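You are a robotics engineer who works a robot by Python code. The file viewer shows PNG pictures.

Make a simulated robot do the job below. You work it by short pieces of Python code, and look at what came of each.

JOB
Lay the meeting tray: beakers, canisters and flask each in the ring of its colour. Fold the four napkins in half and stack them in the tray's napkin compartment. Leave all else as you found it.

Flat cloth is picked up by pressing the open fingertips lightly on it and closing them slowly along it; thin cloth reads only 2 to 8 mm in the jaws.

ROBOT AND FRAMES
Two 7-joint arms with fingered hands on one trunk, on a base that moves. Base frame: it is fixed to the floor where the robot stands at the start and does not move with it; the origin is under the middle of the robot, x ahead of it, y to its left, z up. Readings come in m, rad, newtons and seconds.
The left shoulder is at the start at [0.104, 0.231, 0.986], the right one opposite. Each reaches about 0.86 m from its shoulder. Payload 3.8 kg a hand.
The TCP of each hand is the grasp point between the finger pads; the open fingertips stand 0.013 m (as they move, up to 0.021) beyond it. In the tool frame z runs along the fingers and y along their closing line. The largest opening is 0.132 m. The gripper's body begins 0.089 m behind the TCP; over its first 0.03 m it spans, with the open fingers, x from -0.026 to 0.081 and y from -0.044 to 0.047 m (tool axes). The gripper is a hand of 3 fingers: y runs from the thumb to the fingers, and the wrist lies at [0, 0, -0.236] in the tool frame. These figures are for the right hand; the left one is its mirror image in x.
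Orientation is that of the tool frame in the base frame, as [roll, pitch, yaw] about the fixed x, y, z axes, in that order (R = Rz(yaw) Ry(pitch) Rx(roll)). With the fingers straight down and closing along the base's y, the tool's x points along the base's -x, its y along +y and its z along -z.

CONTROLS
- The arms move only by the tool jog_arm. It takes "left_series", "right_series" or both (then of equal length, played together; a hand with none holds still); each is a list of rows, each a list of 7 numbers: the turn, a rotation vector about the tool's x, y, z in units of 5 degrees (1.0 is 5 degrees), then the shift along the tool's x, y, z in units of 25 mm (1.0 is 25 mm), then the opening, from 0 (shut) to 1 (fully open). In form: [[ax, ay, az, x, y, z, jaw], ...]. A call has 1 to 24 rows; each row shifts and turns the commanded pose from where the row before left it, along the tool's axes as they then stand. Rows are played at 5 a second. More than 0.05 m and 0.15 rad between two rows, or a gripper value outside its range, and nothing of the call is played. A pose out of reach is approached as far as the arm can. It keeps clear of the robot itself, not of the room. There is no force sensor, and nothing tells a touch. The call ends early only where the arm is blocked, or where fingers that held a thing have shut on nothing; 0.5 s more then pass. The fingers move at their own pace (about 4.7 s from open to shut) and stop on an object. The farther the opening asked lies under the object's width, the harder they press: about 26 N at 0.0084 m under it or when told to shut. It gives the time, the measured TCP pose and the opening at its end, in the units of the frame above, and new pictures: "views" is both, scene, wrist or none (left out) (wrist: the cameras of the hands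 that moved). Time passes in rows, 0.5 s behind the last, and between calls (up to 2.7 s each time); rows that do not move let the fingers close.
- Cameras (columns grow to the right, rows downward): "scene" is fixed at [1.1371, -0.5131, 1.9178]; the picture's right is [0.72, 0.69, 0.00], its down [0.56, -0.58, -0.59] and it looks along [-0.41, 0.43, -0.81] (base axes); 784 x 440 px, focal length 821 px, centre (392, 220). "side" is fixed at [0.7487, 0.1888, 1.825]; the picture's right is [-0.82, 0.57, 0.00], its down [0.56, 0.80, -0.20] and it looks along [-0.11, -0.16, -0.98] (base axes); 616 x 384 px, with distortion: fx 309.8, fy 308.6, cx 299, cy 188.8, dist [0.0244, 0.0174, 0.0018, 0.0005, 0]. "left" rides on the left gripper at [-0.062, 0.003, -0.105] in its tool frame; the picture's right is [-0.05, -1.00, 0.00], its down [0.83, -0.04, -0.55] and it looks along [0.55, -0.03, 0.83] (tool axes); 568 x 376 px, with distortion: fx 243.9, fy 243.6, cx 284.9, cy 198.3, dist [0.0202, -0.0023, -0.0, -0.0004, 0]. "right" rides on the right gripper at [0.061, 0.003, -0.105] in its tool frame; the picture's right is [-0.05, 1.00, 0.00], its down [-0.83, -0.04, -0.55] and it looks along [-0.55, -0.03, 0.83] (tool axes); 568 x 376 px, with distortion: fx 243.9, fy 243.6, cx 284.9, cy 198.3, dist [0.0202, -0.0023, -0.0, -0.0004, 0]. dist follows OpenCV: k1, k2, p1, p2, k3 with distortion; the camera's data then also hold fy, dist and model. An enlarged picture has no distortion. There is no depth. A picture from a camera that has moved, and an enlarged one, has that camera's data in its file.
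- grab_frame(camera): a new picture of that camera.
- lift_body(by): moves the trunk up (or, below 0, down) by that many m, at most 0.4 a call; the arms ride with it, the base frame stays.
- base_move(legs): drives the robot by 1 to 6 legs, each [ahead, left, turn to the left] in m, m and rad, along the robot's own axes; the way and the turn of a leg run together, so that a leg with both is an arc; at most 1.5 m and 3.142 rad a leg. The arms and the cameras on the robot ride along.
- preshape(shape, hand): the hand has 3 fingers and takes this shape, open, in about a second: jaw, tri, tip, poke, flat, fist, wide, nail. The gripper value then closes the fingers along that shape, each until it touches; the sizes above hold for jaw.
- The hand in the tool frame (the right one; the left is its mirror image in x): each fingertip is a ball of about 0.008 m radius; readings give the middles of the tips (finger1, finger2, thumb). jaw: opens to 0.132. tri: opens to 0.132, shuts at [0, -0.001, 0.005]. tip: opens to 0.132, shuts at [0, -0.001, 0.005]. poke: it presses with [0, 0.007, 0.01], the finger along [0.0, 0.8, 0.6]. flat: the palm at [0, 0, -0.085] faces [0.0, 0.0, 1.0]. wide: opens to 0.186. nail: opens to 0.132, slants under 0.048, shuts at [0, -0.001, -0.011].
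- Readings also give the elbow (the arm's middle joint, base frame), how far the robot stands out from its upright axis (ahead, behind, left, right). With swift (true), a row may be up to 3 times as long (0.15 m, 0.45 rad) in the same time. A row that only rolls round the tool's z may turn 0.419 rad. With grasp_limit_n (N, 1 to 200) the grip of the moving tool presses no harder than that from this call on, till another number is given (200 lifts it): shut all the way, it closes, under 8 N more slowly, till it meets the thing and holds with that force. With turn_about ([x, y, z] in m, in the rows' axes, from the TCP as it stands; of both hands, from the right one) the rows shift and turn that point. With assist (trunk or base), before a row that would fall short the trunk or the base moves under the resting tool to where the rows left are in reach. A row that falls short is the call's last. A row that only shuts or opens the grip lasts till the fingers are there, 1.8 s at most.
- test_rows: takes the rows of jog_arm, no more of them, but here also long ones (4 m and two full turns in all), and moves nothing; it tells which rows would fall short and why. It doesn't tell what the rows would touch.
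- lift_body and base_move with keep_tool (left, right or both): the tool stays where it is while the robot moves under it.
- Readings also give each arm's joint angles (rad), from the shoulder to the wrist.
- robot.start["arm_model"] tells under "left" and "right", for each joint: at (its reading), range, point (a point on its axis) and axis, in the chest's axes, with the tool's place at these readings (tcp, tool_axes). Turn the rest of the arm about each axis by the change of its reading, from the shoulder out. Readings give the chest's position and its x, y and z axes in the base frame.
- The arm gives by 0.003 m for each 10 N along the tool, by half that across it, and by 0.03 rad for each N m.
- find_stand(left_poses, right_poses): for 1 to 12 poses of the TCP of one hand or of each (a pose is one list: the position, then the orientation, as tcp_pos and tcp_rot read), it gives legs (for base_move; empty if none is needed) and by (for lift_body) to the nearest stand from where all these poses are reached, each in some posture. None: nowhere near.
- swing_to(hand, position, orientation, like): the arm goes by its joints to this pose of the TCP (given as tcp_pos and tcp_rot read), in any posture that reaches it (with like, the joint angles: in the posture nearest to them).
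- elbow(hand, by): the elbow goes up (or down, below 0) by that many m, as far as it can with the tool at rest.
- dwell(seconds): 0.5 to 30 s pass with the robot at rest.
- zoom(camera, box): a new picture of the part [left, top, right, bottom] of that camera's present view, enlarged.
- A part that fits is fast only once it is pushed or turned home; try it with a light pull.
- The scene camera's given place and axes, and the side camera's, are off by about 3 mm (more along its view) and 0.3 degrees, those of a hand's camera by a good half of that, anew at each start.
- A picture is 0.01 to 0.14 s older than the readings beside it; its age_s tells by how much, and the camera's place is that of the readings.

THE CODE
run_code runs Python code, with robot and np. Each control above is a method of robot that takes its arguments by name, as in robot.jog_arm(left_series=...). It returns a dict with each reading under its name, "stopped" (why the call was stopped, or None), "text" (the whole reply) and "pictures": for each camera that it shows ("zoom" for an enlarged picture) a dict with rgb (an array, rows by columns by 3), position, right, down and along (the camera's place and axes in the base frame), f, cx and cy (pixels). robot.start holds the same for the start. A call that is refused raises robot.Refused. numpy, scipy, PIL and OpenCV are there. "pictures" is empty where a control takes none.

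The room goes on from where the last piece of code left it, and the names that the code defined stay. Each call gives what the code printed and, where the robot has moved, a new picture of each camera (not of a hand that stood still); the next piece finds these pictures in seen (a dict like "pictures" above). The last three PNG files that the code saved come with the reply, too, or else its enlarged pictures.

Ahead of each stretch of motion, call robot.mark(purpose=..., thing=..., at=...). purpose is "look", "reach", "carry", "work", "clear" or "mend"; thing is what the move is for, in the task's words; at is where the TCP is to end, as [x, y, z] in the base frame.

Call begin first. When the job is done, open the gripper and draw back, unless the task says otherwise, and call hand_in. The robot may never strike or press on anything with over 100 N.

Request:
begin()

```text
The code runs in /workdir/runs/start0.
time_s: 0.0
left_tcp_pos: [0.5244, 0.2174, 1.0138]
left_tcp_rot: [-3.138, 0.0, 3.142]
left_opening: 0.1319
left_shape: jaw
left_fingertips: [[-0.0121, 0.0739, 0.0054], [0.012, 0.0742, 0.0054], [0.0002, -0.0749, 0.0031]]
left_joint angles: [2.775, 1.258, -1.653, 1.491, -1.04, 1.84, -0.74]
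left_elbow: [0.3151, 0.41, 1.1558]
right_tcp_pos: [0.2769, -0.1183, 1.0935]
right_tcp_rot: [3.141, -0.005, 3.138]
right_opening: 0.1319
right_shape: jaw
right_fingertips: [[0.0124, 0.0741, 0.0053], [-0.0124, 0.074, 0.0051], [-0.0001, -0.0743, 0.0045]]
right_joint angles: [2.794, 1.131, -0.958, 1.934, 2.543, -2.002, 0.22]
right_elbow: [0.3171, -0.376, 1.183]
trunk travel left (down, up): [-0.266, 0.215]
robot x, y, heading: [-0.0057, 0.0024, 0.001]
stands out: [0.61, 0.3, 0.48, 0.45]
chest position: [0.0608, 0.0, 0.9704]
chest axes: [[0.8248, 0.0, -0.5655], [0.0, 1.0, 0.0], [0.5655, 0.0, 0.8248]]
at 0 s; pictures: scene, right, left, side
```

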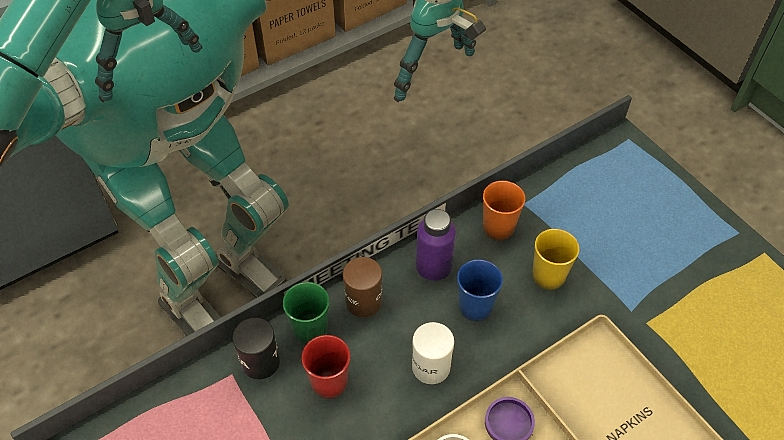

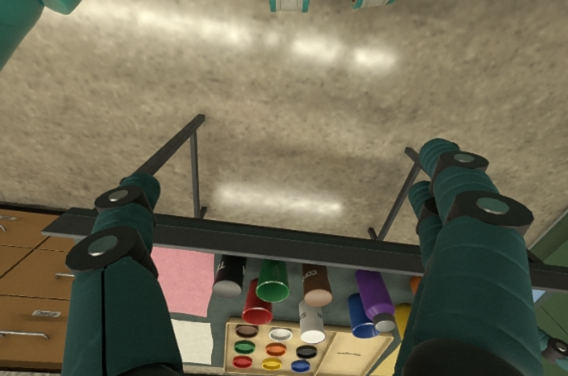

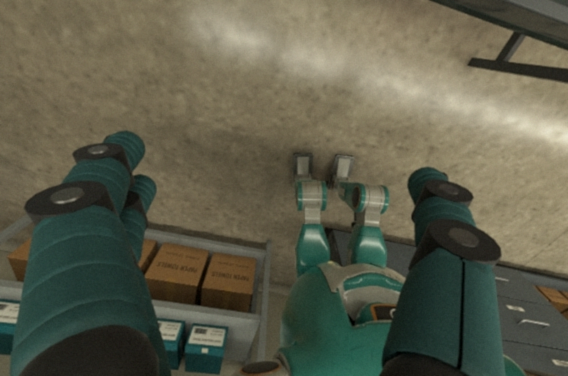

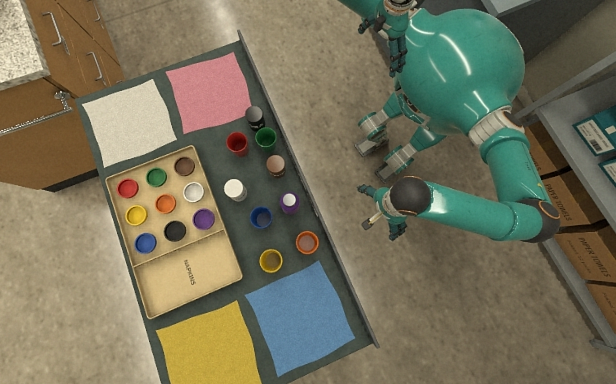

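```python
import numpy as np, cv2, json
from PIL import Image
print(robot.start.keys())
for k,v in robot.start.items():
    if k not in('pictures',): print(k, v)
for k,p in robot.start['pictures'].items():
    print(k,{a:(b if a!='rgb' else b.shape) for a,b in p.items()})
r=robot.zoom(camera='side',box=[60,20,400,384])
print(r['text'])
p=r['pictures']['zoom']
print({a:(b if a!='rgb' else b.shape) for a,b in p.items()})
```

```text
dict_keys(['stopped', 'text', 'time_s', 'left_tcp_pos', 'left_tcp_rot', 'left_opening', 'left_shape', 'left_fingertips', 'left_joint angles', 'left_elbow', 'right_tcp_pos', 'right_tcp_rot', 'right_opening', 'right_shape', 'right_fingertips', 'right_joint angles', 'right_elbow', 'trunk travel left (down, up)', 'robot x, y, heading', 'stands out', 'chest position', 'chest axes', 'pictures', 'arm_model'])
stopped None
text time_s: 0.0
left_tcp_pos: [0.5244, 0.2174, 1.0138]
left_tcp_rot: [-3.138, 0.0, 3.142]
left_opening: 0.1319
left_shape: jaw
left_fingertips: [[-0.0121, 0.0739, 0.0054], [0.012, 0.0742, 0.0054], [0.0002, -0.0749, 0.0031]]
left_joint angles: [2.775, 1.258, -1.653, 1.491, -1.04, 1.84, -0.74]
left_elbow: [0.3151, 0.41, 1.1558]
right_tcp_pos: [0.2769, -0.1183, 1.0935]
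right_tcp_rot: [3.141, -0.005, 3.138]
right_opening: 0.1319
right_shape: jaw
right_fingertips: [[0.0124, 0.0741, 0.0053], [-0.0124, 0.074, 0.0051], [-0.0001, -0.0743, 0.0045]]
right_joint angles: [2.794, 1.131, -0.958, 1.934, 2.543, -2.002, 0.22]
right_elbow: [0.3171, -0.376, 1.183]
trunk travel left (down, up): [-0.266, 0.215]
robot x, y, heading: [-0.0057, 0.0024, 0.001]
stands out: [0.61, 0.3, 0.48, 0.45]
chest position: [0.0608, 0.0, 0.9704]
chest axes: [[0.8248, 0.0, -0.5655], [0.0, 1.0, 0.0], [0.5655, 0.0, 0.8248]]
time_s 0.0
left_tcp_pos [0.5244, 0.2174, 1.0138]
left_tcp_rot [-3.138, 0.0, 3.142]
left_opening 0.1319
left_shape jaw
left_fingertips [[-0.0121, 0.0739, 0.0054], [0.012, 0.0742, 0.0054], [0.0002, -0.0749, 0.0031]]
left_joint angles [2.775, 1.258, -1.653, 1.491, -1.04, 1.84, -0.74]
left_elbow [0.3151, 0.41, 1.1558]
right_tcp_pos [0.2769, -0.1183, 1.0935]
right_tcp_rot [3.141, -0.005, 3.138]
right_opening 0.1319
right_shape jaw
right_fingertips [[0.0124, 0.0741, 0.0053], [-0.0124, 0.074, 0.0051], [-0.0001, -0.0743, 0.0045]]
right_joint angles [2.794, 1.131, -0.958, 1.934, 2.543, -2.002, 0.22]
right_elbow [0.3171, -0.376, 1.183]
trunk travel left (down, up) [-0.266, 0.215]
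robot x, y, heading [-0.0057, 0.0024, 0.001]
stands out [0.61, 0.3, 0.48, 0.45]
chest position [0.0608, 0.0, 0.9704]
chest axes [[0.8248, 0.0, -0.5655], [0.0, 1.0, 0.0], [0.5655, 0.0, 0.8248]]
arm_model {'left': {'at': [2.77525, 1.25803, -1.65335, 1.49069, -1.04022, 1.8394, -0.74002], 'range': [[-1.15192, 2.96706], [-0.40143, 2.56563], [-2.56563, 2.56563], [0.03491, 2.51327], [-2.86234, 2.86234], [-2.00713, 2.00713], [-3.00197, 3.00197]], 'point': [[0.02, 0.1739, 0.0], [0.0273, 0.2313, 0.0377], [0.0472, 0.2915, 0.1107], [0.1046, 0.4095, 0.2967], [0.1464, 0.3619, 0.3737], [0.2242, 0.2179, 0.4928], [0.2553, 0.2178, 0.4474]], 'axis': [[0.0, -0.9553, -0.2955], [-0.9337, -0.1058, 0.3422], [-0.206, -0.6229, -0.7547], [0.9063, 0.1694, -0.3872], [-0.3843, 0.7114, -0.5883], [0.6102, 0.674, 0.4164], [-0.566, 0.0031, 0.8244]], 'slides': [False, False, False, False, False, False, False], 'tcp': [0.358, 0.2172, 0.2979], 'tool_axes': [[-0.8244, 0.0005, -0.566], [0.0021, 1.0, -0.0023], [0.566, -0.0031, -0.8244]]}, 'right': {'at': [2.79392, 1.1308, -0.95766, 1.93417, 2.54347, -2.00207, 0.21921], 'range': [[-1.15192, 2.96706], [-0.40143, 2.56563], [-2.56563, 2.56563], [0.03491, 2.51327], [-2.86234, 2.86234], [-2.00713, 2.00713], [-3.00197, 3.00197]], 'point': [[0.02, -0.1739, 0.0], [0.027, -0.2312, 0.0378], [0.0492, -0.2813, 0.1175], [0.0911, -0.376, 0.3202], [0.0563, -0.2979, 0.3715], [-0.0236, -0.1183, 0.4194], [0.0072, -0.1183, 0.3739]], 'axis': [[0.0, -0.9553, 0.2955], [0.9402, -0.1007, -0.3255], [0.2297, -0.5181, 0.8239], [-0.9137, -0.4064, -0.0008], [-0.3949, 0.8876, 0.237], [0.809, 0.2137, 0.5476], [0.5606, -0.0003, -0.8281]], 'slides': [False, False, False, False, False, False, False], 'tcp': [0.1089, -0.1183, 0.2237], 'tool_axes': [[-0.8281, 0.0037, -0.5606], [0.0033, 1.0, 0.0018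], [0.5606, -0.0003, -0.8281]]}}
scene {'position': array([ 1.1371, -0.5131,  1.9178]), 'right': array([0.7219, 0.692 , 0.    ]), 'down': array([ 0.5587, -0.5829, -0.5899]), 'along': array([-0.4082,  0.4259, -0.8075]), 'f': 821.1, 'cx': 392.0, 'cy': 220.0, 'age_s': 0.061, 'rgb': (440, 784, 3)}
right {'position': array([ 0.2157, -0.1144,  1.1986]), 'right': array([ 5.510e-02,  9.985e-01, -4.000e-04]), 'down': array([ 0.8331, -0.0458,  0.5512]), 'along': array([ 0.5504, -0.0307, -0.8344]), 'f': 243.9, 'cx': 284.9, 'cy': 198.3, 'fy': 243.6, 'dist': array([ 0.0202, -0.0023, -0.    , -0.0004,  0.    ]), 'model': 'radial', 'age_s': 0.046, 'rgb': (376, 568, 3)}
left {'position': array([0.5848, 0.2204, 1.1186]), 'right': array([ 0.0521, -0.9987,  0.0027]), 'down': array([-0.8316, -0.0419,  0.5538]), 'along': array([-0.553 , -0.0311, -0.8327]), 'f': 243.9, 'cx': 284.9, 'cy': 198.3, 'fy': 243.6, 'dist': array([ 0.0202, -0.0023, -0.    , -0.0004,  0.    ]), 'model': 'radial', 'age_s': 0.026, 'rgb': (376, 568, 3)}
side {'position': array([0.7487, 0.1888, 1.825 ]), 'right': array([-0.8192,  0.5734,  0.    ]), 'down': array([ 0.5618,  0.8026, -0.2003]), 'along': array([-0.1149, -0.1641, -0.9797]), 'f': 309.8, 'cx': 299.0, 'cy': 188.8, 'fy': 308.6, 'dist': array([0.0244, 0.0174, 0.0018, 0.0005, 0.    ]), 'model': 'radial', 'age_s': 0.091, 'rgb': (384, 616, 3)}
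1.07 times; it has an f, cx and cy of its own
{'position': array([0.7487, 0.1888, 1.825 ]), 'right': array([-0.8192,  0.5734,  0.    ]), 'down': array([ 0.5618,  0.8026, -0.2003]), 'along': array([-0.1149, -0.1641, -0.9797]), 'f': 330.5, 'cx': 332.3, 'cy': 179.4, 'age_s': 0.091, 'rgb': (385, 616, 3)}
at 0 s; pictures: 002_zoom.png
```

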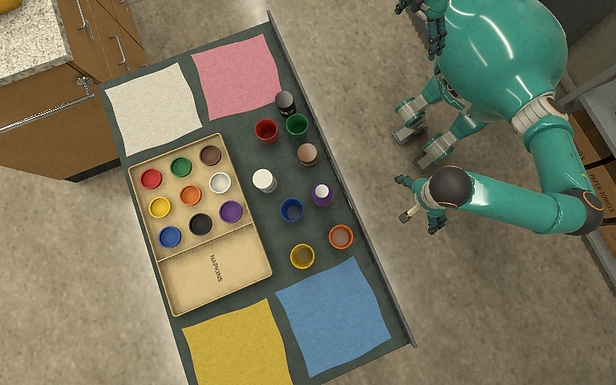

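```python
Z={}
def zz(name,cam,box):
    r=robot.zoom(camera=cam,box=box)
    p=r['pictures']['zoom']; Z[name]=p
    Image.fromarray(p['rgb']).save(name+'.png')
    print(name,r['text'],p['f'],p['cx'],p['cy'],p['rgb'].shape)
    return p
zz('s_ves','side',[200,95,350,190])
zz('s_ves2','side',[200,180,350,280])
zz('s_tray','side',[95,140,255,270])
```

```text
s_ves 4.04 times; it has an f, cx and cy of its own 1251.2 404.4 380.0 (385, 616, 3)
s_ves2 3.85 times; it has an f, cx and cy of its own 1192.3 400.0 33.9 (385, 616, 3)
s_tray 2.96 times; it has an f, cx and cy of its own 916.0 670.4 144.8 (385, 616, 3)
at 0 s; pictures: s_ves.png, s_ves2.png, s_tray.png
```

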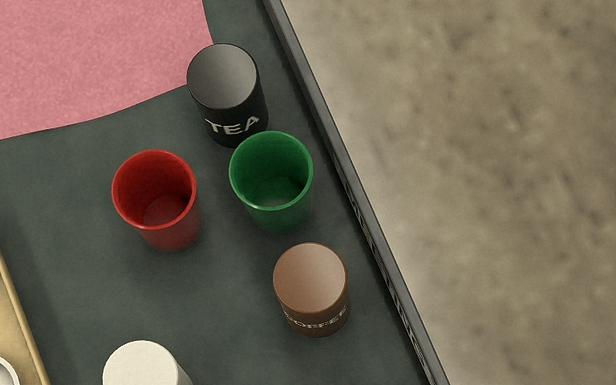

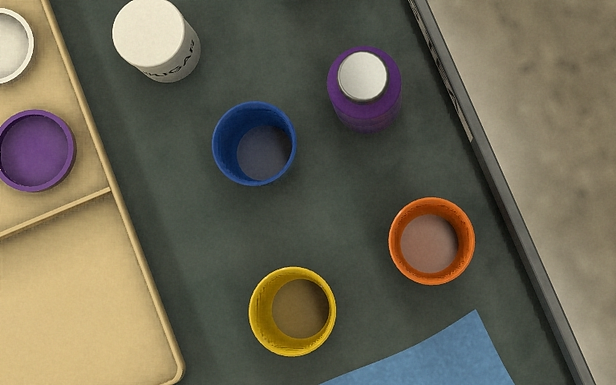

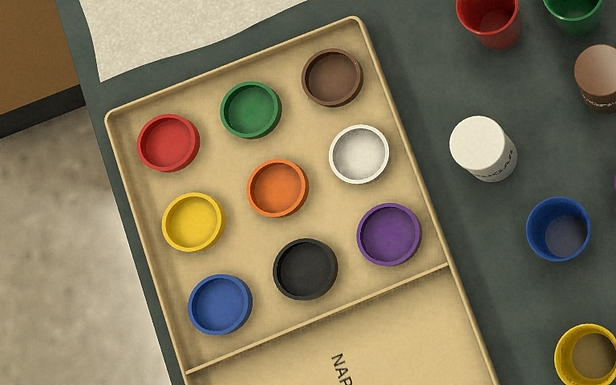

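```python
zz('c_a','scene',[215,245,465,405])
zz('c_b','scene',[380,170,620,330])
zz('c_c','scene',[400,300,700,440])
```

```text
c_a 2.75 times; it has an f, cx and cy of its own 2257.9 535.0 -68.8 (440, 784, 3)
c_b 2.75 times; it has an f, cx and cy of its own 2257.9 95.0 137.5 (440, 784, 3)
c_c 2.61 times; it has an f, cx and cy of its own 2145.7 -20.9 -134.9 (440, 784, 3)
at 0 s; pictures: c_a.png, c_b.png, c_c.png
```

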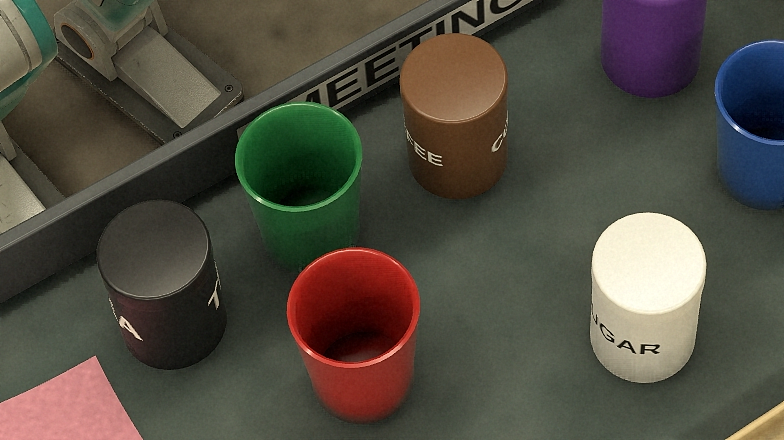

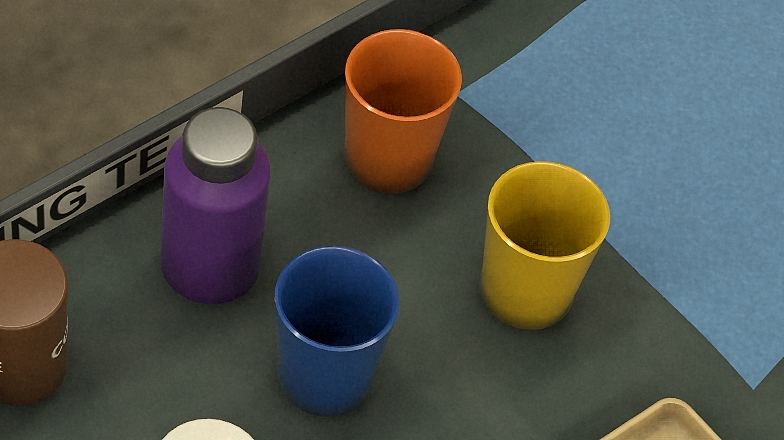

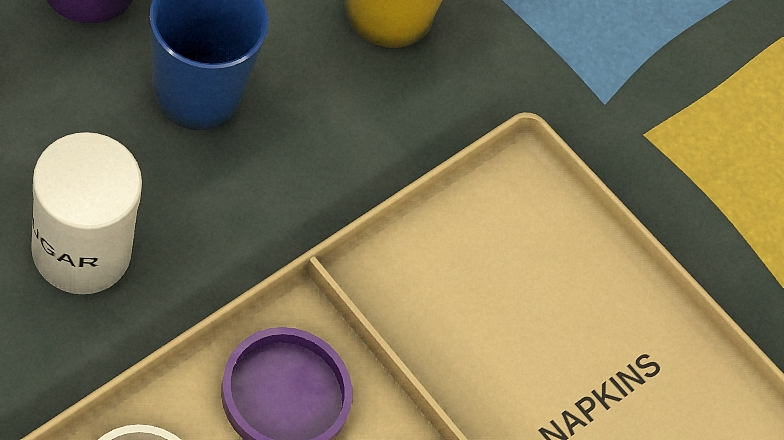

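```python
def ray(p,u,v):
    f=p['f']; fy=p.get('fy',f)
    x=(u-p['cx'])/f; y=(v-p['cy'])/fy
    if 'dist' in p and p['dist'] is not None:
        K=np.array([[f,0,p['cx']],[0,fy,p['cy']],[0,0,1.]])
        x,y=cv2.undistortPoints(np.array([[[u,v]]],float),K,np.array(p['dist'],float))[0,0]
    d=np.array(p['right'])*x+np.array(p['down'])*y+np.array(p['along'])
    return np.array(p['position'],float),d/np.linalg.norm(d)
def onz(p,u,v,z):
    o,d=ray(p,u,v); return o+d*(z-o[2])/d[2]
def proj(p,P):
    P=np.atleast_2d(P)-np.array(p['position'])
    x=P@p['right'];y=P@p['down'];z=P@p['along']
    x=x/z;y=y/z
    if 'dist' in p and p['dist'] is not None:
        k1,k2,p1,p2,k3=p['dist']; r2=x*x+y*y; g=1+k1*r2+k2*r2**2+k3*r2**3
        x,y=x*g+2*p1*x*y+p2*(r2+2*x*x), y*g+p1*(r2+2*y*y)+2*p2*x*y
    return np.stack([p['f']*x+p['cx'],p.get('fy',p['f'])*y+p['cy']],1)
def tri(*obs):
    A=np.zeros((3,3));b=np.zeros(3);R=[]
    for p,u,v in obs:
        o,d=ray(p,u,v);M=np.eye(3)-np.outer(d,d);A+=M;b+=M@o;R.append((o,M))
    X=np.linalg.solve(A,b)
    return X,[round(float(np.linalg.norm(M@(X-o))),4) for o,M in R]
np.set_printoptions(precision=4,suppress=True)
print('blue corner',tri((Z['c_b'],460,96),(Z['s_ves2'],476,309)))
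print('tea',tri((Z['c_a'],154,249),(Z['s_ves'],223,76)))
print('green',tri((Z['c_a'],299,157),(Z['s_ves'],271,170)))
print('red',tri((Z['c_a'],353,307),(Z['s_ves'],154,190)))
print('coffee',tri((Z['c_a'],453,77),(Z['s_ves'],310,277)))
print('sugar',tri((Z['c_a'],649,262),(Z['s_ves2'],148,31)))
print('blue',tri((Z['c_b'],337,298),(Z['s_ves2'],254,143)))
print('flask',tri((Z['c_b'],219,137),(Z['s_ves2'],362,76)))
print('orange',tri((Z['c_b'],404,75),(Z['s_ves2'],431,241)))
print('yellow',tri((Z['c_b'],549,211),(Z['s_ves2'],292,311)))
print('purple ring',tri((Z['c_c'],287,386),(Z['s_tray'],389,234)))
print('divider end',tri((Z['c_c'],313,259),(Z['s_tray'],447,265)))
print('tray corner',tri((Z['c_c'],527,113),(Z['s_ves2'],184,378)))
zz('s_nap1','side',[60,30,270,170])
zz('s_nap2','side',[140,250,390,384])
zz('s_tray2','side',[110,220,270,330])
```

```text
blue corner (array([0.7147, 0.2474, 0.8108]), [0.0035, 0.0035])
tea (array([ 0.6172, -0.2525,  0.8944]), [0.0012, 0.0012])
green (array([ 0.6301, -0.1647,  0.8938]), [0.0015, 0.0015])
red (array([ 0.7138, -0.2043,  0.8928]), [0.0008, 0.0008])
coffee (array([ 0.654 , -0.0744,  0.8952]), [0.0014, 0.0014])
sugar (array([ 0.8039, -0.0837,  0.894 ]), [0.0013, 0.0013])
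blue (array([0.7845, 0.0394, 0.8932]), [0.0016, 0.0016])
flask (array([0.6877, 0.0506, 0.9361]), [0.0012, 0.0012])
orange (array([0.7149, 0.1807, 0.8938]), [0.0019, 0.0019])
yellow (array([0.832 , 0.1629, 0.8929]), [0.0019, 0.0019])
purple ring (array([ 0.9416, -0.0728,  0.825 ]), [0.0015, 0.0015])
divider end (array([ 0.9066, -0.0071,  0.8302]), [0.0011, 0.0011])
tray corner (array([0.9378, 0.1541, 0.8256]), [0.0007, 0.0007])
s_nap1 2.75 times; it has an f, cx and cy of its own 853.3 670.8 436.7 (385, 616, 3)
s_nap2 2.48 times; it has an f, cx and cy of its own 769.0 391.2 -98.4 (385, 616, 3)
s_tray2 3.51 times; it has an f, cx and cy of its own 1086.6 686.2 -108.0 (385, 616, 3)
at 0 s; pictures: s_nap1.png, s_nap2.png, s_tray2.png
```

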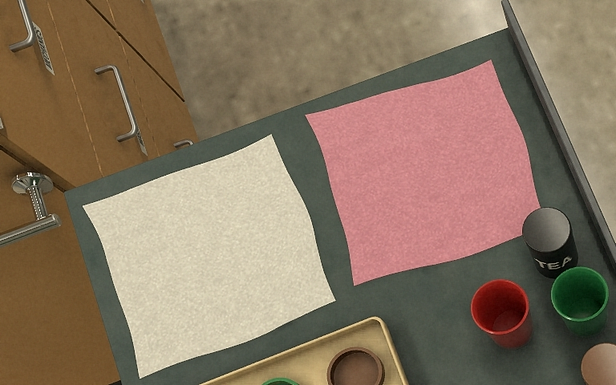

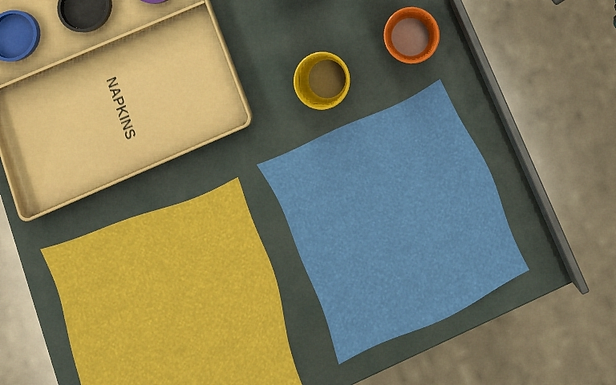

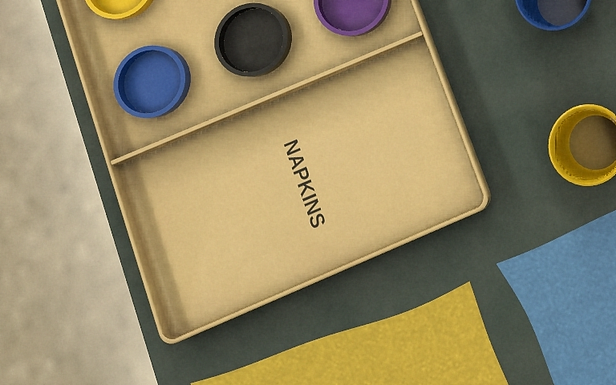

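```python
print('blue c2',tri((Z['c_b'],754,388),(Z['s_tray2'],497,264)),tri((Z['c_c'],605,104),(Z['s_tray2'],497,264)))
print('yel c',tri((Z['c_c'],643,134),(Z['s_tray2'],470,281)))
S=robot.start['pictures']
print('blue c3',tri((S['scene'],629,139),(Z['s_nap2'],529,269)))
print('blue c4',tri((S['scene'],738,233),(Z['s_nap2'],338,364)))
print('rail end',tri((S['scene'],630,97),(Z['s_nap2'],586,291)))
def topview(p,z,x0,x1,y0,y1,s=1000,grid=0.1):
    # picture: up = +x, left = +y
    W=int((y1-y0)*s);H=int((x1-x0)*s)
    uu,vv=np.meshgrid(np.arange(W),np.arange(H))
    P=np.stack([x1-vv/s,y1-uu/s,np.full(uu.shape,z)],-1).reshape(-1,3)
    q=proj(p,P).reshape(H,W,2).astype(np.float32)
    im=cv2.remap(p['rgb'],q[...,0],q[...,1],cv2.INTER_CUBIC).copy()
    if grid:
        for x in np.arange(np.ceil(x0/grid)*grid,x1,grid):
            v=int((x1-x)*s);cv2.line(im,(0,v),(W,v),(255,255,255),1);cv2.putText(im,'%.2f'%x,(2,v-2),0,0.4,(255,255,0),1)
        for y in np.arange(np.ceil(y0/grid)*grid,y1,grid):
            u=int((y1-y)*s);cv2.line(im,(u,0),(u,H),(255,255,255),1);cv2.putText(im,'%.2f'%y,(u+2,12),0,0.4,(255,255,0),1)
    return im
Image.fromarray(topview(S['side'],0.805,0.4,1.4,-0.75,0.65,800)).save('top.png')
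```

```text
blue c2 (array([0.9635, 0.2003, 0.8102]), [0.002, 0.002]) (array([0.9636, 0.2002, 0.8094]), [0.0019, 0.0019])
yel c (array([0.9911, 0.1986, 0.8095]), [0.0019, 0.0019])
blue c3 (array([0.7578, 0.4943, 0.8106]), [0.0032, 0.0032])
blue c4 (array([1.0074, 0.4465, 0.8103]), [0.0009, 0.0009])
rail end (array([0.7176, 0.5375, 0.8572]), [0.0033, 0.0033])
at 0 s; pictures: top.png
```

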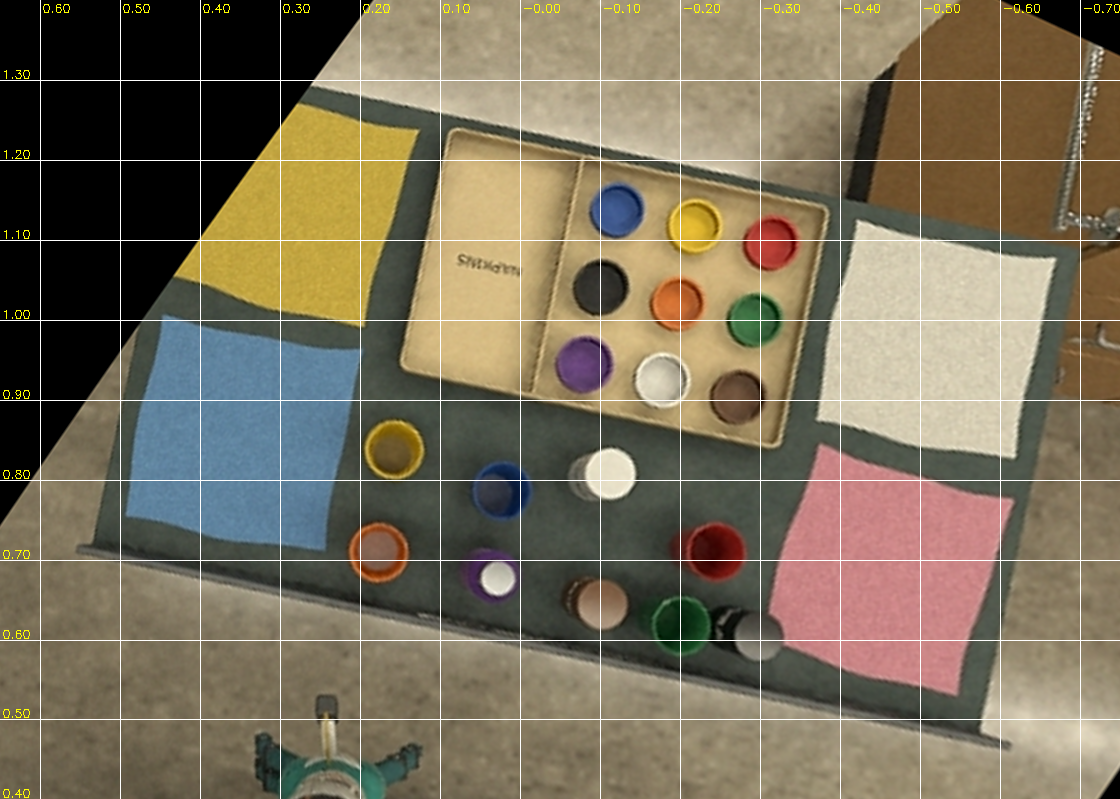

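```python
from scipy.spatial.transform import Rotation as Rot
ringpx={'red':(168,142),'green':(250,110),'brown':(332,77),'yellow':(192,222),'orange':(277,188),'white':(359,154),'blue':(219,304),'black':(305,269),'purple':(389,234)}
RING={k:onz(Z['s_tray'],*v,0.825) for k,v in ringpx.items()}
for k,v in RING.items(): print(k,v)
for a,b in(('blue','red'),('black','green'),('purple','brown')):
    d=RING[a]-RING[b];print(np.degrees(np.arctan2(d[1],d[0]))-90,np.linalg.norm(d)/2)
for a,b in(('blue','purple'),('yellow','white'),('red','brown')):
    d=RING[a]-RING[b];print(np.degrees(np.arctan2(d[1],d[0])),np.linalg.norm(d)/2)
def Rdown(yaw,tilt=0,tiltdir=0):
    # yaw: turn of hand about vertical (deg); tilt: fingers lean toward azimuth tiltdir
    R0=Rot.from_euler('z',yaw,degrees=True).as_matrix()@np.diag([-1.,1,-1])
    a=np.radians(tiltdir); ax=np.array([np.sin(a),-np.cos(a),0])
    return Rot.from_rotvec(ax*np.radians(tilt)).as_matrix()@R0
def pose(p,R): return [float(x) for x in p]+[float(x) for x in Rot.from_matrix(R).as_euler('xyz')]
print(Rdown(0,30,0))
for k in('blue','red','orange','white'):
  for t in(0,25,45):
    P=RING[k].copy();P[2]=0.88
    r=robot.find_stand(right_poses=[pose(P,Rdown(-11.5,t,-11.5))])
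    print(k,t,r['text'])
```

```text
red [ 1.0885 -0.3025  0.825 ]
green [ 0.9953 -0.2821  0.825 ]
brown [ 0.9002 -0.2624  0.825 ]
yellow [ 1.1102 -0.2085  0.825 ]
orange [ 1.015  -0.1878  0.825 ]
white [ 0.9211 -0.1687  0.825 ]
blue [ 1.1296 -0.114   0.825 ]
black [ 1.0348 -0.0933  0.825 ]
purple [ 0.9403 -0.0735  0.825 ]
-12.301594521825876 0.09648445900180842
-11.810989470235214 0.09645319104608245
-11.999304807173303 0.09655180858786036
-12.0713039184443 0.0967836672258114
-11.876567304725674 0.0966392219594669
-12.030803778452308 0.09627456046069303
[[-0.866  0.     0.5  ]
 [ 0.     1.     0.   ]
 [-0.5    0.    -0.866]]
blue 0 legs: [[0.45, 0.075, 0.0], [0.0, 0.0, 0.524]]
by: 0.1
blue 25 legs: [[0.45, 0.15, 0.0]]
by: 0.1
blue 45 legs: [[0.375, 0.075, 0.0]]
by: 0.0
red 0 legs: [[0.525, 0.0, 0.0], [0.0, 0.0, 0.262]]
by: 0.2
red 25 legs: [[0.375, 0.0, 0.0], [0.0, 0.0, 0.262]]
by: 0.0
red 45 legs: [[0.375, 0.0, 0.0]]
by: 0.0
orange 0 legs: [[0.375, 0.0, 0.0], [0.0, 0.0, 0.262]]
by: 0.0
orange 25 legs: [[0.375, 0.0, 0.0]]
by: 0.0
orange 45 legs: [[0.3, 0.0, 0.0]]
by: 0.0
white 0 legs: [[0.375, 0.0, 0.0]]
by: 0.0
white 25 legs: [[0.3, 0.0, 0.0]]
by: 0.0
white 45 legs: [[0.225, 0.0, 0.0]]
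by: 0.0
at 0 s; pictures: scene, side
```

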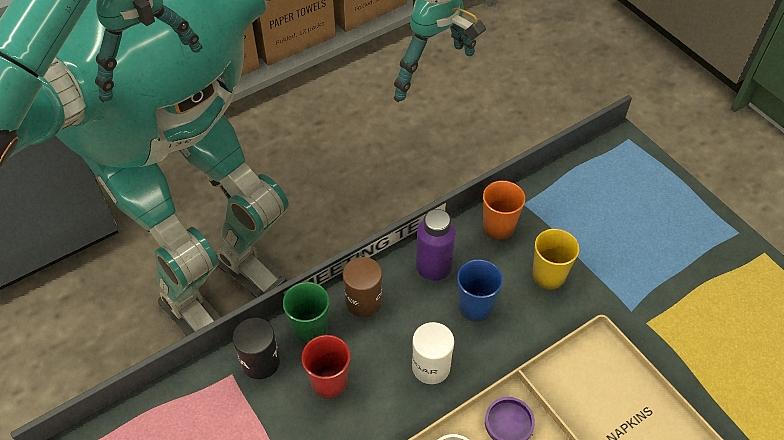

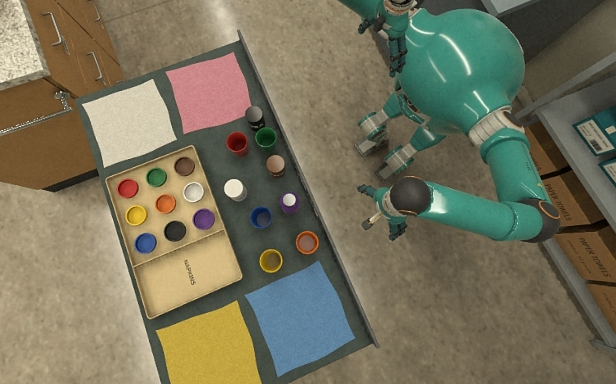

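```python
zz('c_rob','scene',[0,0,400,340])
zz('s_rob','side',[330,0,600,220])
zz('r_tab','right',[40,90,460,376])
```

```text
c_rob 1.29 times; it has an f, cx and cy of its own 1062.5 507.3 284.7 (440, 784, 3)
s_rob 1.76 times; it has an f, cx and cy of its own 544.3 68.6 330.0 (385, 616, 3)
r_tab 1.33 times; it has an f, cx and cy of its own 323.3 328.2 142.9 (377, 568, 3)
at 0 s; pictures: c_rob.png, s_rob.png, r_tab.png
```

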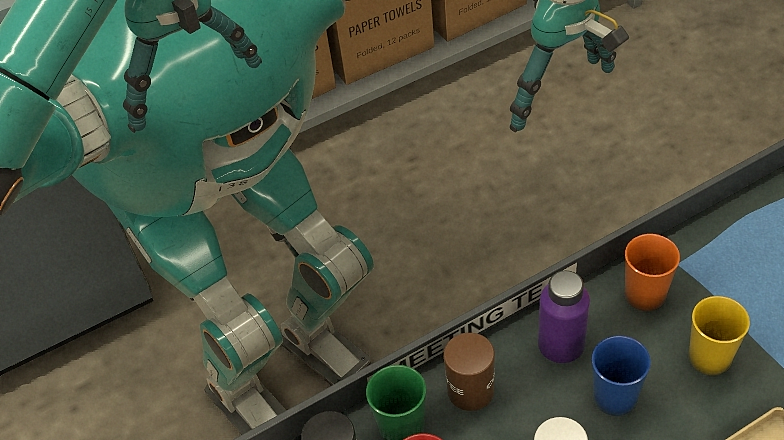

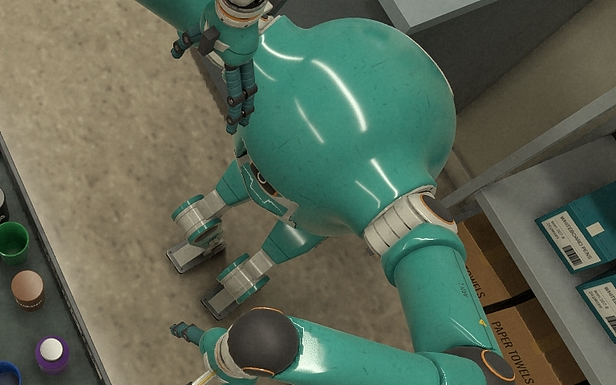

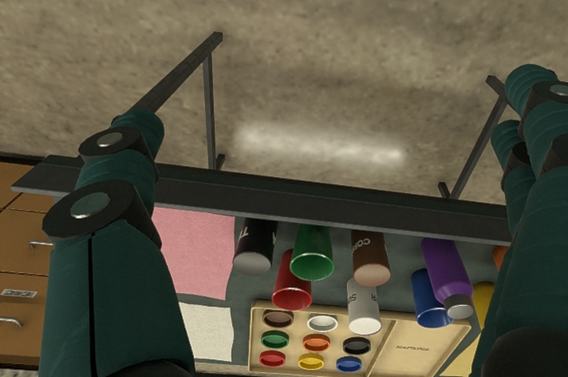

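```python
print('chest cam',tri((Z['c_rob'],256,125),(Z['s_rob'],266,183)))
print('L knee',tri((Z['c_rob'],345,265),(Z['s_rob'],240,280)))
print('R knee',tri((Z['c_rob'],250,330),(Z['s_rob'],190,215)))
print('L toe',onz(Z['s_rob'],207,310,0.02),'R toe',onz(Z['s_rob'],172,260,0.02))
for uv in((220,35),(222,157),(490,78),(443,185)): print('leg',onz(Z['r_tab'],*uv,0.0))
print('legbar',onz(Z['r_tab'],209,55,0.15),onz(Z['r_tab'],212,168,0.15))
TH=np.radians(-12.0)
EX=np.array([np.cos(TH),np.sin(TH),0]);EY=np.array([-np.sin(TH),np.cos(TH),0]);EZ=np.array([0,0,1.])
RT=np.stack([EX,EY,EZ],1)
def T(p): return RT.T@np.array(p,float)   # base->table axes
def B(p): return RT@np.array(p,float)
for k,v in RING.items(): print(k,T(v))
print('rail',T([0.7176, 0.5375, 0.8572]),T(onz(S['side'],238,31,0.857)))
for n,uvs in(('s_nap1',[(492,60),(305,114),(354,286),(272,134),(82,205),(140,378),(335,300),(64,192),(508,28)]),('s_nap2',[(441,80),(257,165),(338,364),(529,269),(238,177),(40,249),(570,283)])):
    for uv in uvs: print(n,uv,T(onz(Z[n],*uv,0.81)))
for uv in((112,162),(423,35),(165,341),(490,205)): print('tray',T(onz(Z['s_tray2'],*uv,0.828)))
print(robot.find_stand(right_poses=[pose([1.5,0,0.9],Rdown(0))])['text'])
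print(robot.find_stand(right_poses=[pose([1.3,-0.2,0.9],Rdown(0))])['text'])
```

```text
chest cam (array([0.1542, 0.0063, 0.8507]), [0.001, 0.001])
L knee (array([0.135 , 0.1079, 0.4196]), [0.0068, 0.0068])
R knee (array([ 0.1511, -0.1068,  0.4622]), [0.0076, 0.0076])
L toe [0.1104 0.1001 0.02  ] R toe [ 0.1001 -0.1109  0.02  ]
leg [ 0.5146 -0.5259  0.    ]
leg [ 1.0569 -0.648   0.    ]
leg [0.7365 0.492  0.    ]
leg [1.2818 0.3851 0.    ]
legbar [ 0.5392 -0.5261  0.15  ] [ 1.0044 -0.6353  0.15  ]
red [ 1.1276 -0.0696  0.825 ]
green [ 1.0322 -0.069   0.825 ]
brown [ 0.9351 -0.0695  0.825 ]
yellow [1.1293 0.0269 0.825 ]
orange [1.0319 0.0273 0.825 ]
white [0.936  0.0265 0.825 ]
blue [1.1286 0.1234 0.825 ]
black [1.0316 0.1239 0.825 ]
purple [0.9351 0.1236 0.825 ]
rail [0.5902 0.675  0.8572] [ 0.5909 -0.4529  0.857 ]
s_nap1 (492, 60) [ 0.6312 -0.4163  0.81  ]
s_nap1 (305, 114) [ 0.8858 -0.4377  0.81  ]
s_nap1 (354, 286) [ 0.9037 -0.1849  0.81  ]
s_nap1 (272, 134) [ 0.9346 -0.4269  0.81  ]
s_nap1 (82, 205) [ 1.19   -0.4262  0.81  ]
s_nap1 (140, 378) [ 1.1849 -0.1739  0.81  ]
s_nap1 (335, 300) [ 0.9316 -0.1766  0.81  ]
s_nap1 (64, 192) [ 1.2066 -0.4529  0.81  ]
s_nap1 (508, 28) [ 0.5944 -0.4531  0.81  ]
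s_nap2 (441, 80) [0.6445 0.3899 0.81  ]
s_nap2 (257, 165) [0.8997 0.3949 0.81  ]
s_nap2 (338, 364) [0.8919 0.6456 0.81  ]
s_nap2 (529, 269) [0.6361 0.639  0.81  ]
s_nap2 (238, 177) [0.9268 0.399  0.81  ]
s_nap2 (40, 249) [1.1815 0.3827 0.81  ]
s_nap2 (570, 283) [0.5967 0.673  0.81  ]
tray [1.1805 0.1789 0.828 ]
tray [0.8864 0.1815 0.828 ]
tray [1.1823 0.3412 0.828 ]
tray [0.8835 0.345  0.828 ]
legs: [[1.125, 0.675, 0.0]]
by: 0.1
legs: None
by: None
at 0 s; pictures: scene, side
```

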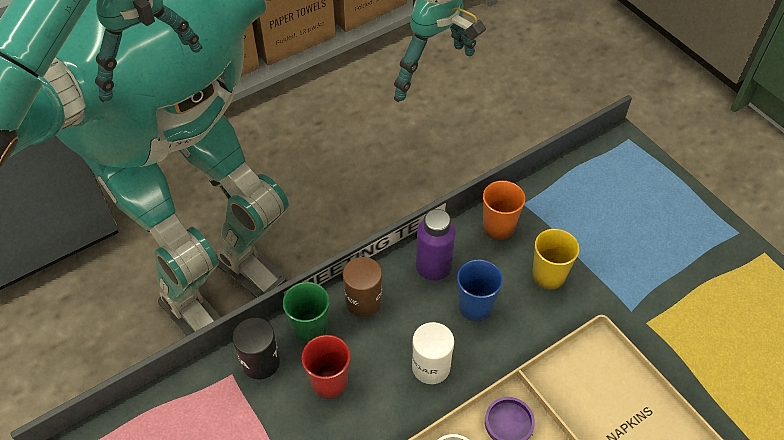

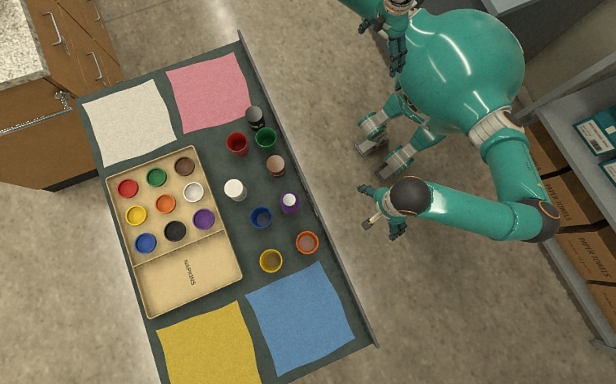

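```python
VES={'black':[0.6172,-0.2525,0.8944],'green':[0.6301,-0.1647,0.8938],'red':[0.7138,-0.2043,0.8928],'brown':[0.654,-0.0744,0.8952],'white':[0.8039,-0.0837,0.894],'blue':[0.7845,0.0394,0.8932],'purple':[0.6877,0.0506,0.9361],'orange':[0.7149,0.1807,0.8938],'yellow':[0.832,0.1629,0.8929]}
VES={k:np.array(v) for k,v in VES.items()}
CAM={'side':S['side'],'scene':S['scene']}
def zoomat(cam,P,mag=6,camp=None):
    p=camp or CAM[cam]; H,W=p['rgb'].shape[:2]
    u,v=proj(p,P)[0]; w=W/mag;h=H/mag
    l=min(max(u-w/2,0),W-w);t=min(max(v-h/2,0),H-h)
    return robot.zoom(camera=cam,box=[float(l),float(t),float(l+w),float(t+h)])['pictures']['zoom']
def rect(p,C,half=0.05,n=300):
    # top view in table axes round C (base frame); up=+x table, left=+y table
    g=(np.arange(n)-(n-1)/2)*(2*half/n)
    uu,vv=np.meshgrid(g,g)
    P=C+(-vv[...,None])*EX+(-uu[...,None])*EY
    q=proj(p,P.reshape(-1,3)).reshape(n,n,2).astype(np.float32)
    return cv2.remap(p['rgb'],q[...,0],q[...,1],cv2.INTER_CUBIC)
ZR={k:zoomat('side',v) for k,v in RING.items()}
ZV={k:zoomat('side',v) for k,v in VES.items()}
ZVc={k:zoomat('scene',v-[0,0,0.04],4.5) for k,v in VES.items()}
def mosaic(ims,nc):
    ims=list(ims)
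    while len(ims)%nc: ims.append(np.zeros_like(ims[0]))
    return np.vstack([np.hstack(ims[i:i+nc]) for i in range(0,len(ims),nc)])
Image.fromarray(mosaic([rect(ZR[k],RING[k]) for k in RING],3)).save('rings.png')
Image.fromarray(mosaic([rect(ZV[k],VES[k]) for k in VES],3)).save('ves.png')
Image.fromarray(mosaic([ZVc[k]['rgb'][:,210:574] for k in VES],3)).save('vesc.png')
```

```text
at 0 s; pictures: rings.png, ves.png, vesc.png
```

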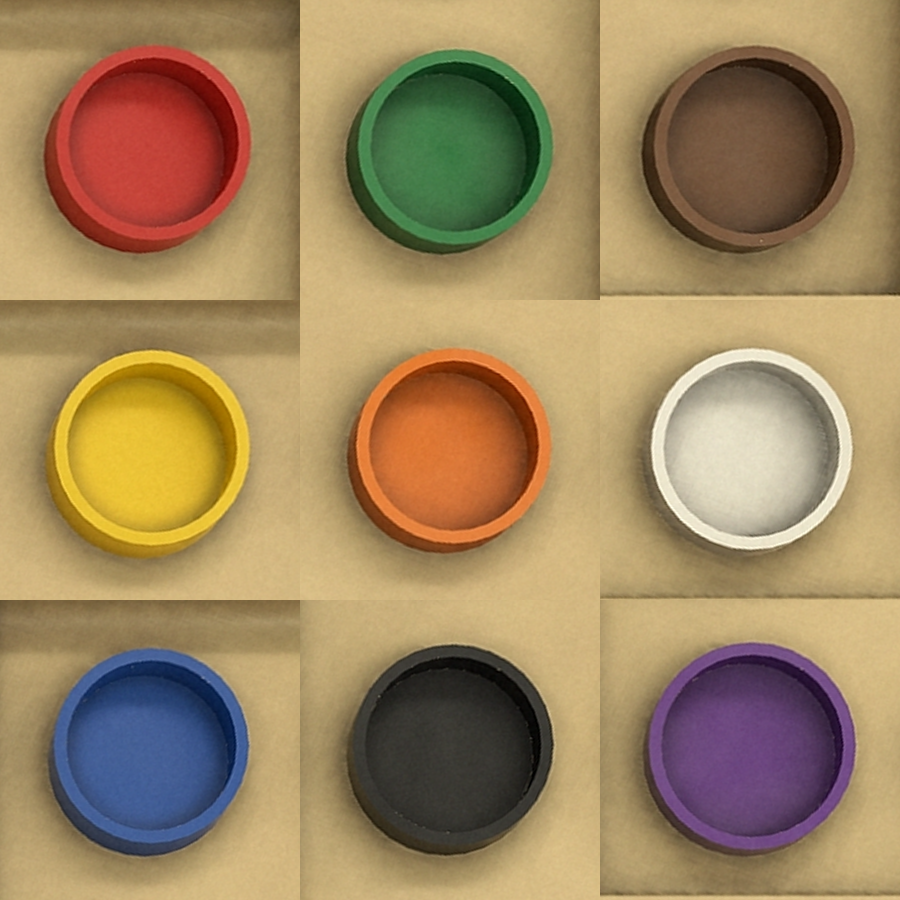

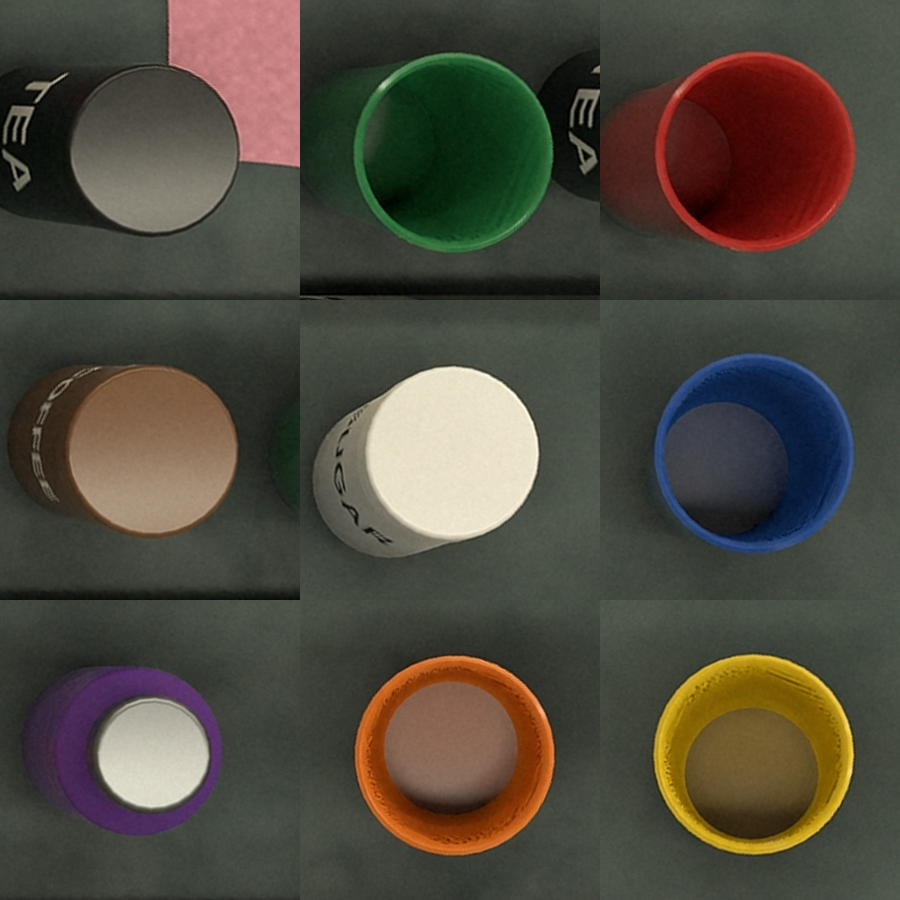

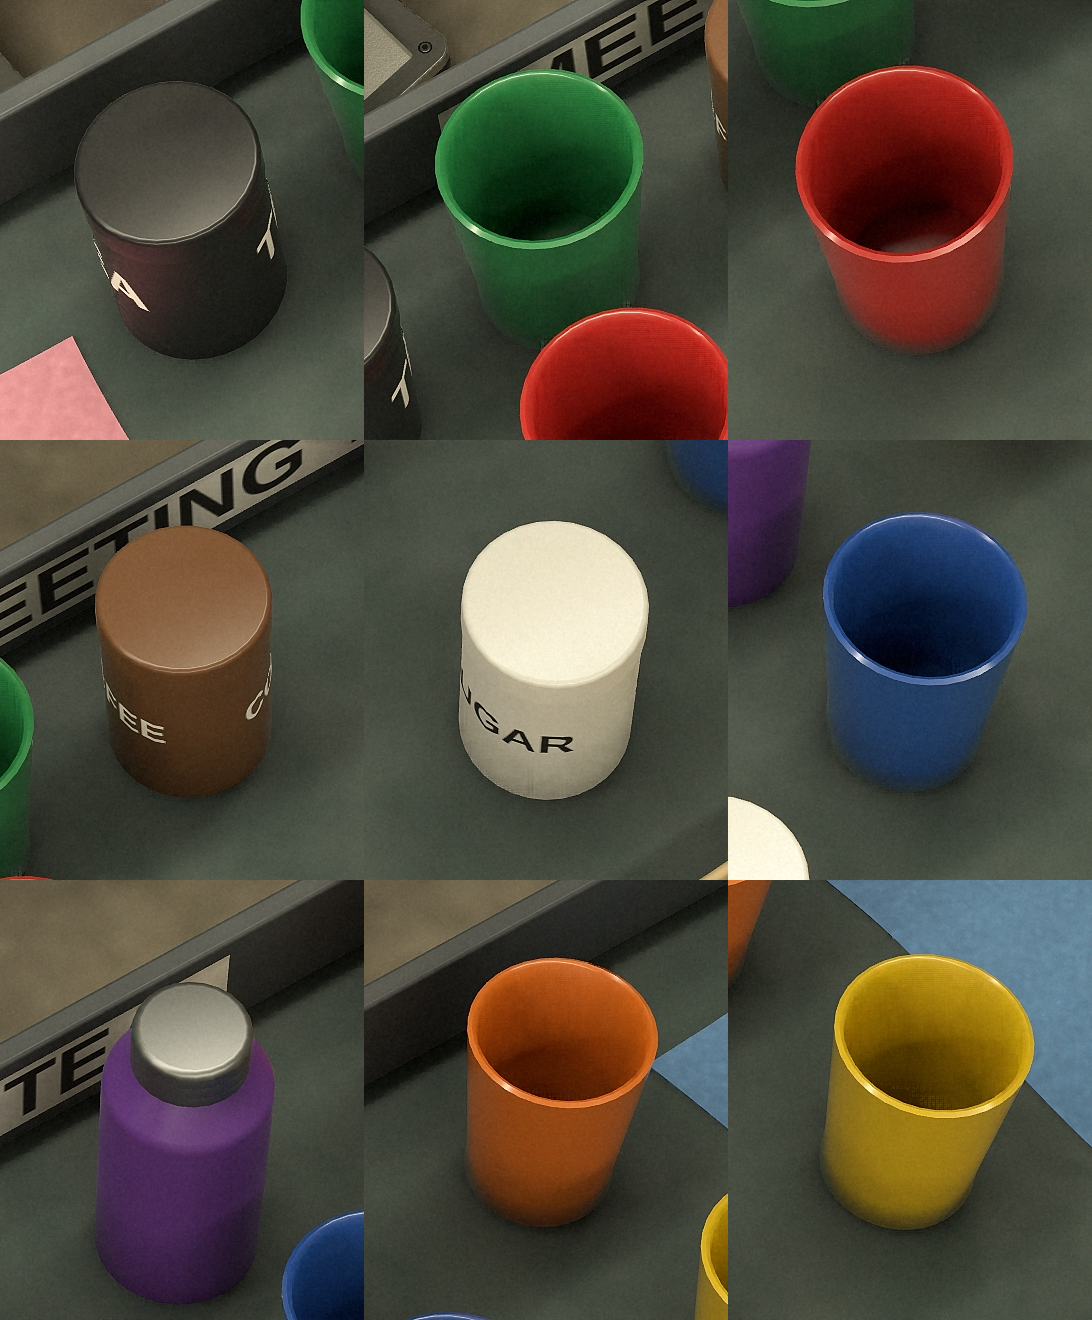

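```python
from scipy.optimize import least_squares
from scipy.ndimage import map_coordinates, gaussian_filter
def samp(p,P,sig=0.8):
    key='_s%.1f'%sig
    if key not in p: p[key]=gaussian_filter(p['rgb'].astype(float),(sig,sig,0))
    q=proj(p,P.reshape(-1,3))
    return np.stack([map_coordinates(p[key][...,c],[q[:,1],q[:,0]],order=1,mode='nearest') for c in range(3)],-1).reshape(P.shape[:-1]+(3,))
def edgepts(p,C,r,w=0.002,angs=None,sig=0.8,n=41):
    if angs is None: angs=np.arange(0,360,4)
    a=np.radians(angs); D=np.stack([np.cos(a),np.sin(a),0*a],1)
    rr=np.linspace(r-w,r+w,n)
    P=C+D[:,None,:]*rr[None,:,None]
    I=np.sqrt(samp(p,P,sig)+5)
    G=np.linalg.norm(I[:,2:]-I[:,:-2],axis=-1)
    j=G.argmax(1)
    return C+D*rr[1:-1][j][:,None],G.max(1)
def fitcirc(p,C,r,w=0.002,angs=None,fixr=False,it=3,sig=0.8):
    C=np.array(C,float)
    for i in range(it):
        P,g=edgepts(p,C,r,w,angs,sig)
        f=lambda x:(np.hypot(P[:,0]-x[0],P[:,1]-x[1])-(r if fixr else x[2]))
        s=least_squares(f,[C[0],C[1],r],loss='cauchy',f_scale=0.0003)
        C[:2]=s.x[:2]
        if not fixr:r=s.x[2]
        w=max(w*0.7,0.0008)
    return C,r,float(np.mean(np.abs(s.fun)<0.0004))
RF={}
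for k in RING:
    c0=RING[k]-EY*0.001+EX*0.0005
    ci,ri,qi=fitcirc(ZR[k],c0,0.029,0.002)
    co,ro,qo=fitcirc(ZR[k],ci,ri+0.004,0.0015)
    RF[k]=(ci+co)/2
    print(k,T(ci),round(ri,4),round(qi,2),T(co),round(ro,4),round(qo,2))
VF={}
for k in VES:
    r0={'black':.0285,'brown':.0285,'white':.0285,'purple':.019}.get(k,.033)
    c,r,q=fitcirc(ZV[k],VES[k]-EY*0.0013-EX*0.001,r0,0.0015)
    c2,r2,q2=fitcirc(ZVc[k],VES[k]+EY*0.001,r0,0.002)
    u1=proj(ZV[k],c)[0];u2=proj(ZVc[k],c2)[0]
    X,e=tri((ZV[k],*u1),(ZVc[k],*u2));VF[k]=c
    print(k,T(c),round(r,4),round(q,2),T(c2),round(r2,4),round(q2,2),T(X),e)
```

```text
red [ 1.13   -0.0707  0.825 ] 0.0281 0.99 [ 1.13   -0.0706  0.825 ] 0.0324 0.94
green [ 1.0332 -0.0708  0.825 ] 0.0281 0.99 [ 1.0331 -0.0707  0.825 ] 0.0324 0.94
brown [ 0.9363 -0.0709  0.825 ] 0.0291 0.96 [ 0.9363 -0.0708  0.825 ] 0.0335 0.93
yellow [1.13   0.0263 0.825 ] 0.0281 1.0 [1.1301 0.0262 0.825 ] 0.0326 0.99
orange [1.0332 0.0262 0.825 ] 0.0281 0.99 [1.0331 0.0263 0.825 ] 0.0325 1.0
white [0.9364 0.026  0.825 ] 0.0291 1.0 [0.9363 0.026  0.825 ] 0.0337 0.98
blue [1.13   0.1229 0.825 ] 0.0281 0.98 [1.1299 0.1231 0.825 ] 0.0324 0.98
black [1.0333 0.1229 0.825 ] 0.0291 0.94 [1.0331 0.123  0.825 ] 0.0333 0.92
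purple [0.9363 0.1229 0.825 ] 0.0301 1.0 [0.9362 0.123  0.825 ] 0.0345 0.99
black [ 0.6566 -0.1201  0.8944] 0.028 0.87 [ 0.6561 -0.1183  0.8944] 0.0282 0.81 [ 0.6569 -0.1188  0.8964] [0.0004, 0.0004]
green [ 0.6497 -0.0313  0.8938] 0.0334 0.97 [ 0.6508 -0.0291  0.8938] 0.0334 0.9 [ 0.6506 -0.03    0.8952] [0.0011, 0.0011]
red [ 0.7402 -0.0532  0.8928] 0.0334 1.0 [ 0.7409 -0.0508  0.8928] 0.0334 0.9 [ 0.7408 -0.0517  0.8945] [0.0011, 0.0011]
brown [0.6553 0.0623 0.8952] 0.0281 0.89 [0.6558 0.064  0.8952] 0.0281 0.8 [0.6559 0.0632 0.8965] [0.0007, 0.0007]
white [0.8027 0.0844 0.894 ] 0.029 0.91 [0.8048 0.0859 0.894 ] 0.029 0.94 [0.8037 0.0852 0.8937] [0.0013, 0.0013]
blue [0.758  0.2003 0.8932] 0.0334 0.99 [0.7604 0.2025 0.8932] 0.0331 0.74 [0.7592 0.2014 0.8934] [0.0017, 0.0017]
purple [0.6611 0.1914 0.9361] 0.0186 0.97 [0.6626 0.194  0.9361] 0.0196 0.62 [0.6622 0.1926 0.9374] [0.0014, 0.0014]
orange [0.6598 0.3238 0.8938] 0.0334 1.0 [0.6623 0.3266 0.8938] 0.0334 0.94 [0.6613 0.3251 0.8944] [0.0019, 0.0019]
yellow [0.7784 0.3311 0.8929] 0.0334 1.0 [0.7809 0.3336 0.8929] 0.0334 0.96 [0.7797 0.3322 0.8932] [0.0018, 0.0018]
at 0 s; pictures: none, as the robot has not moved
```

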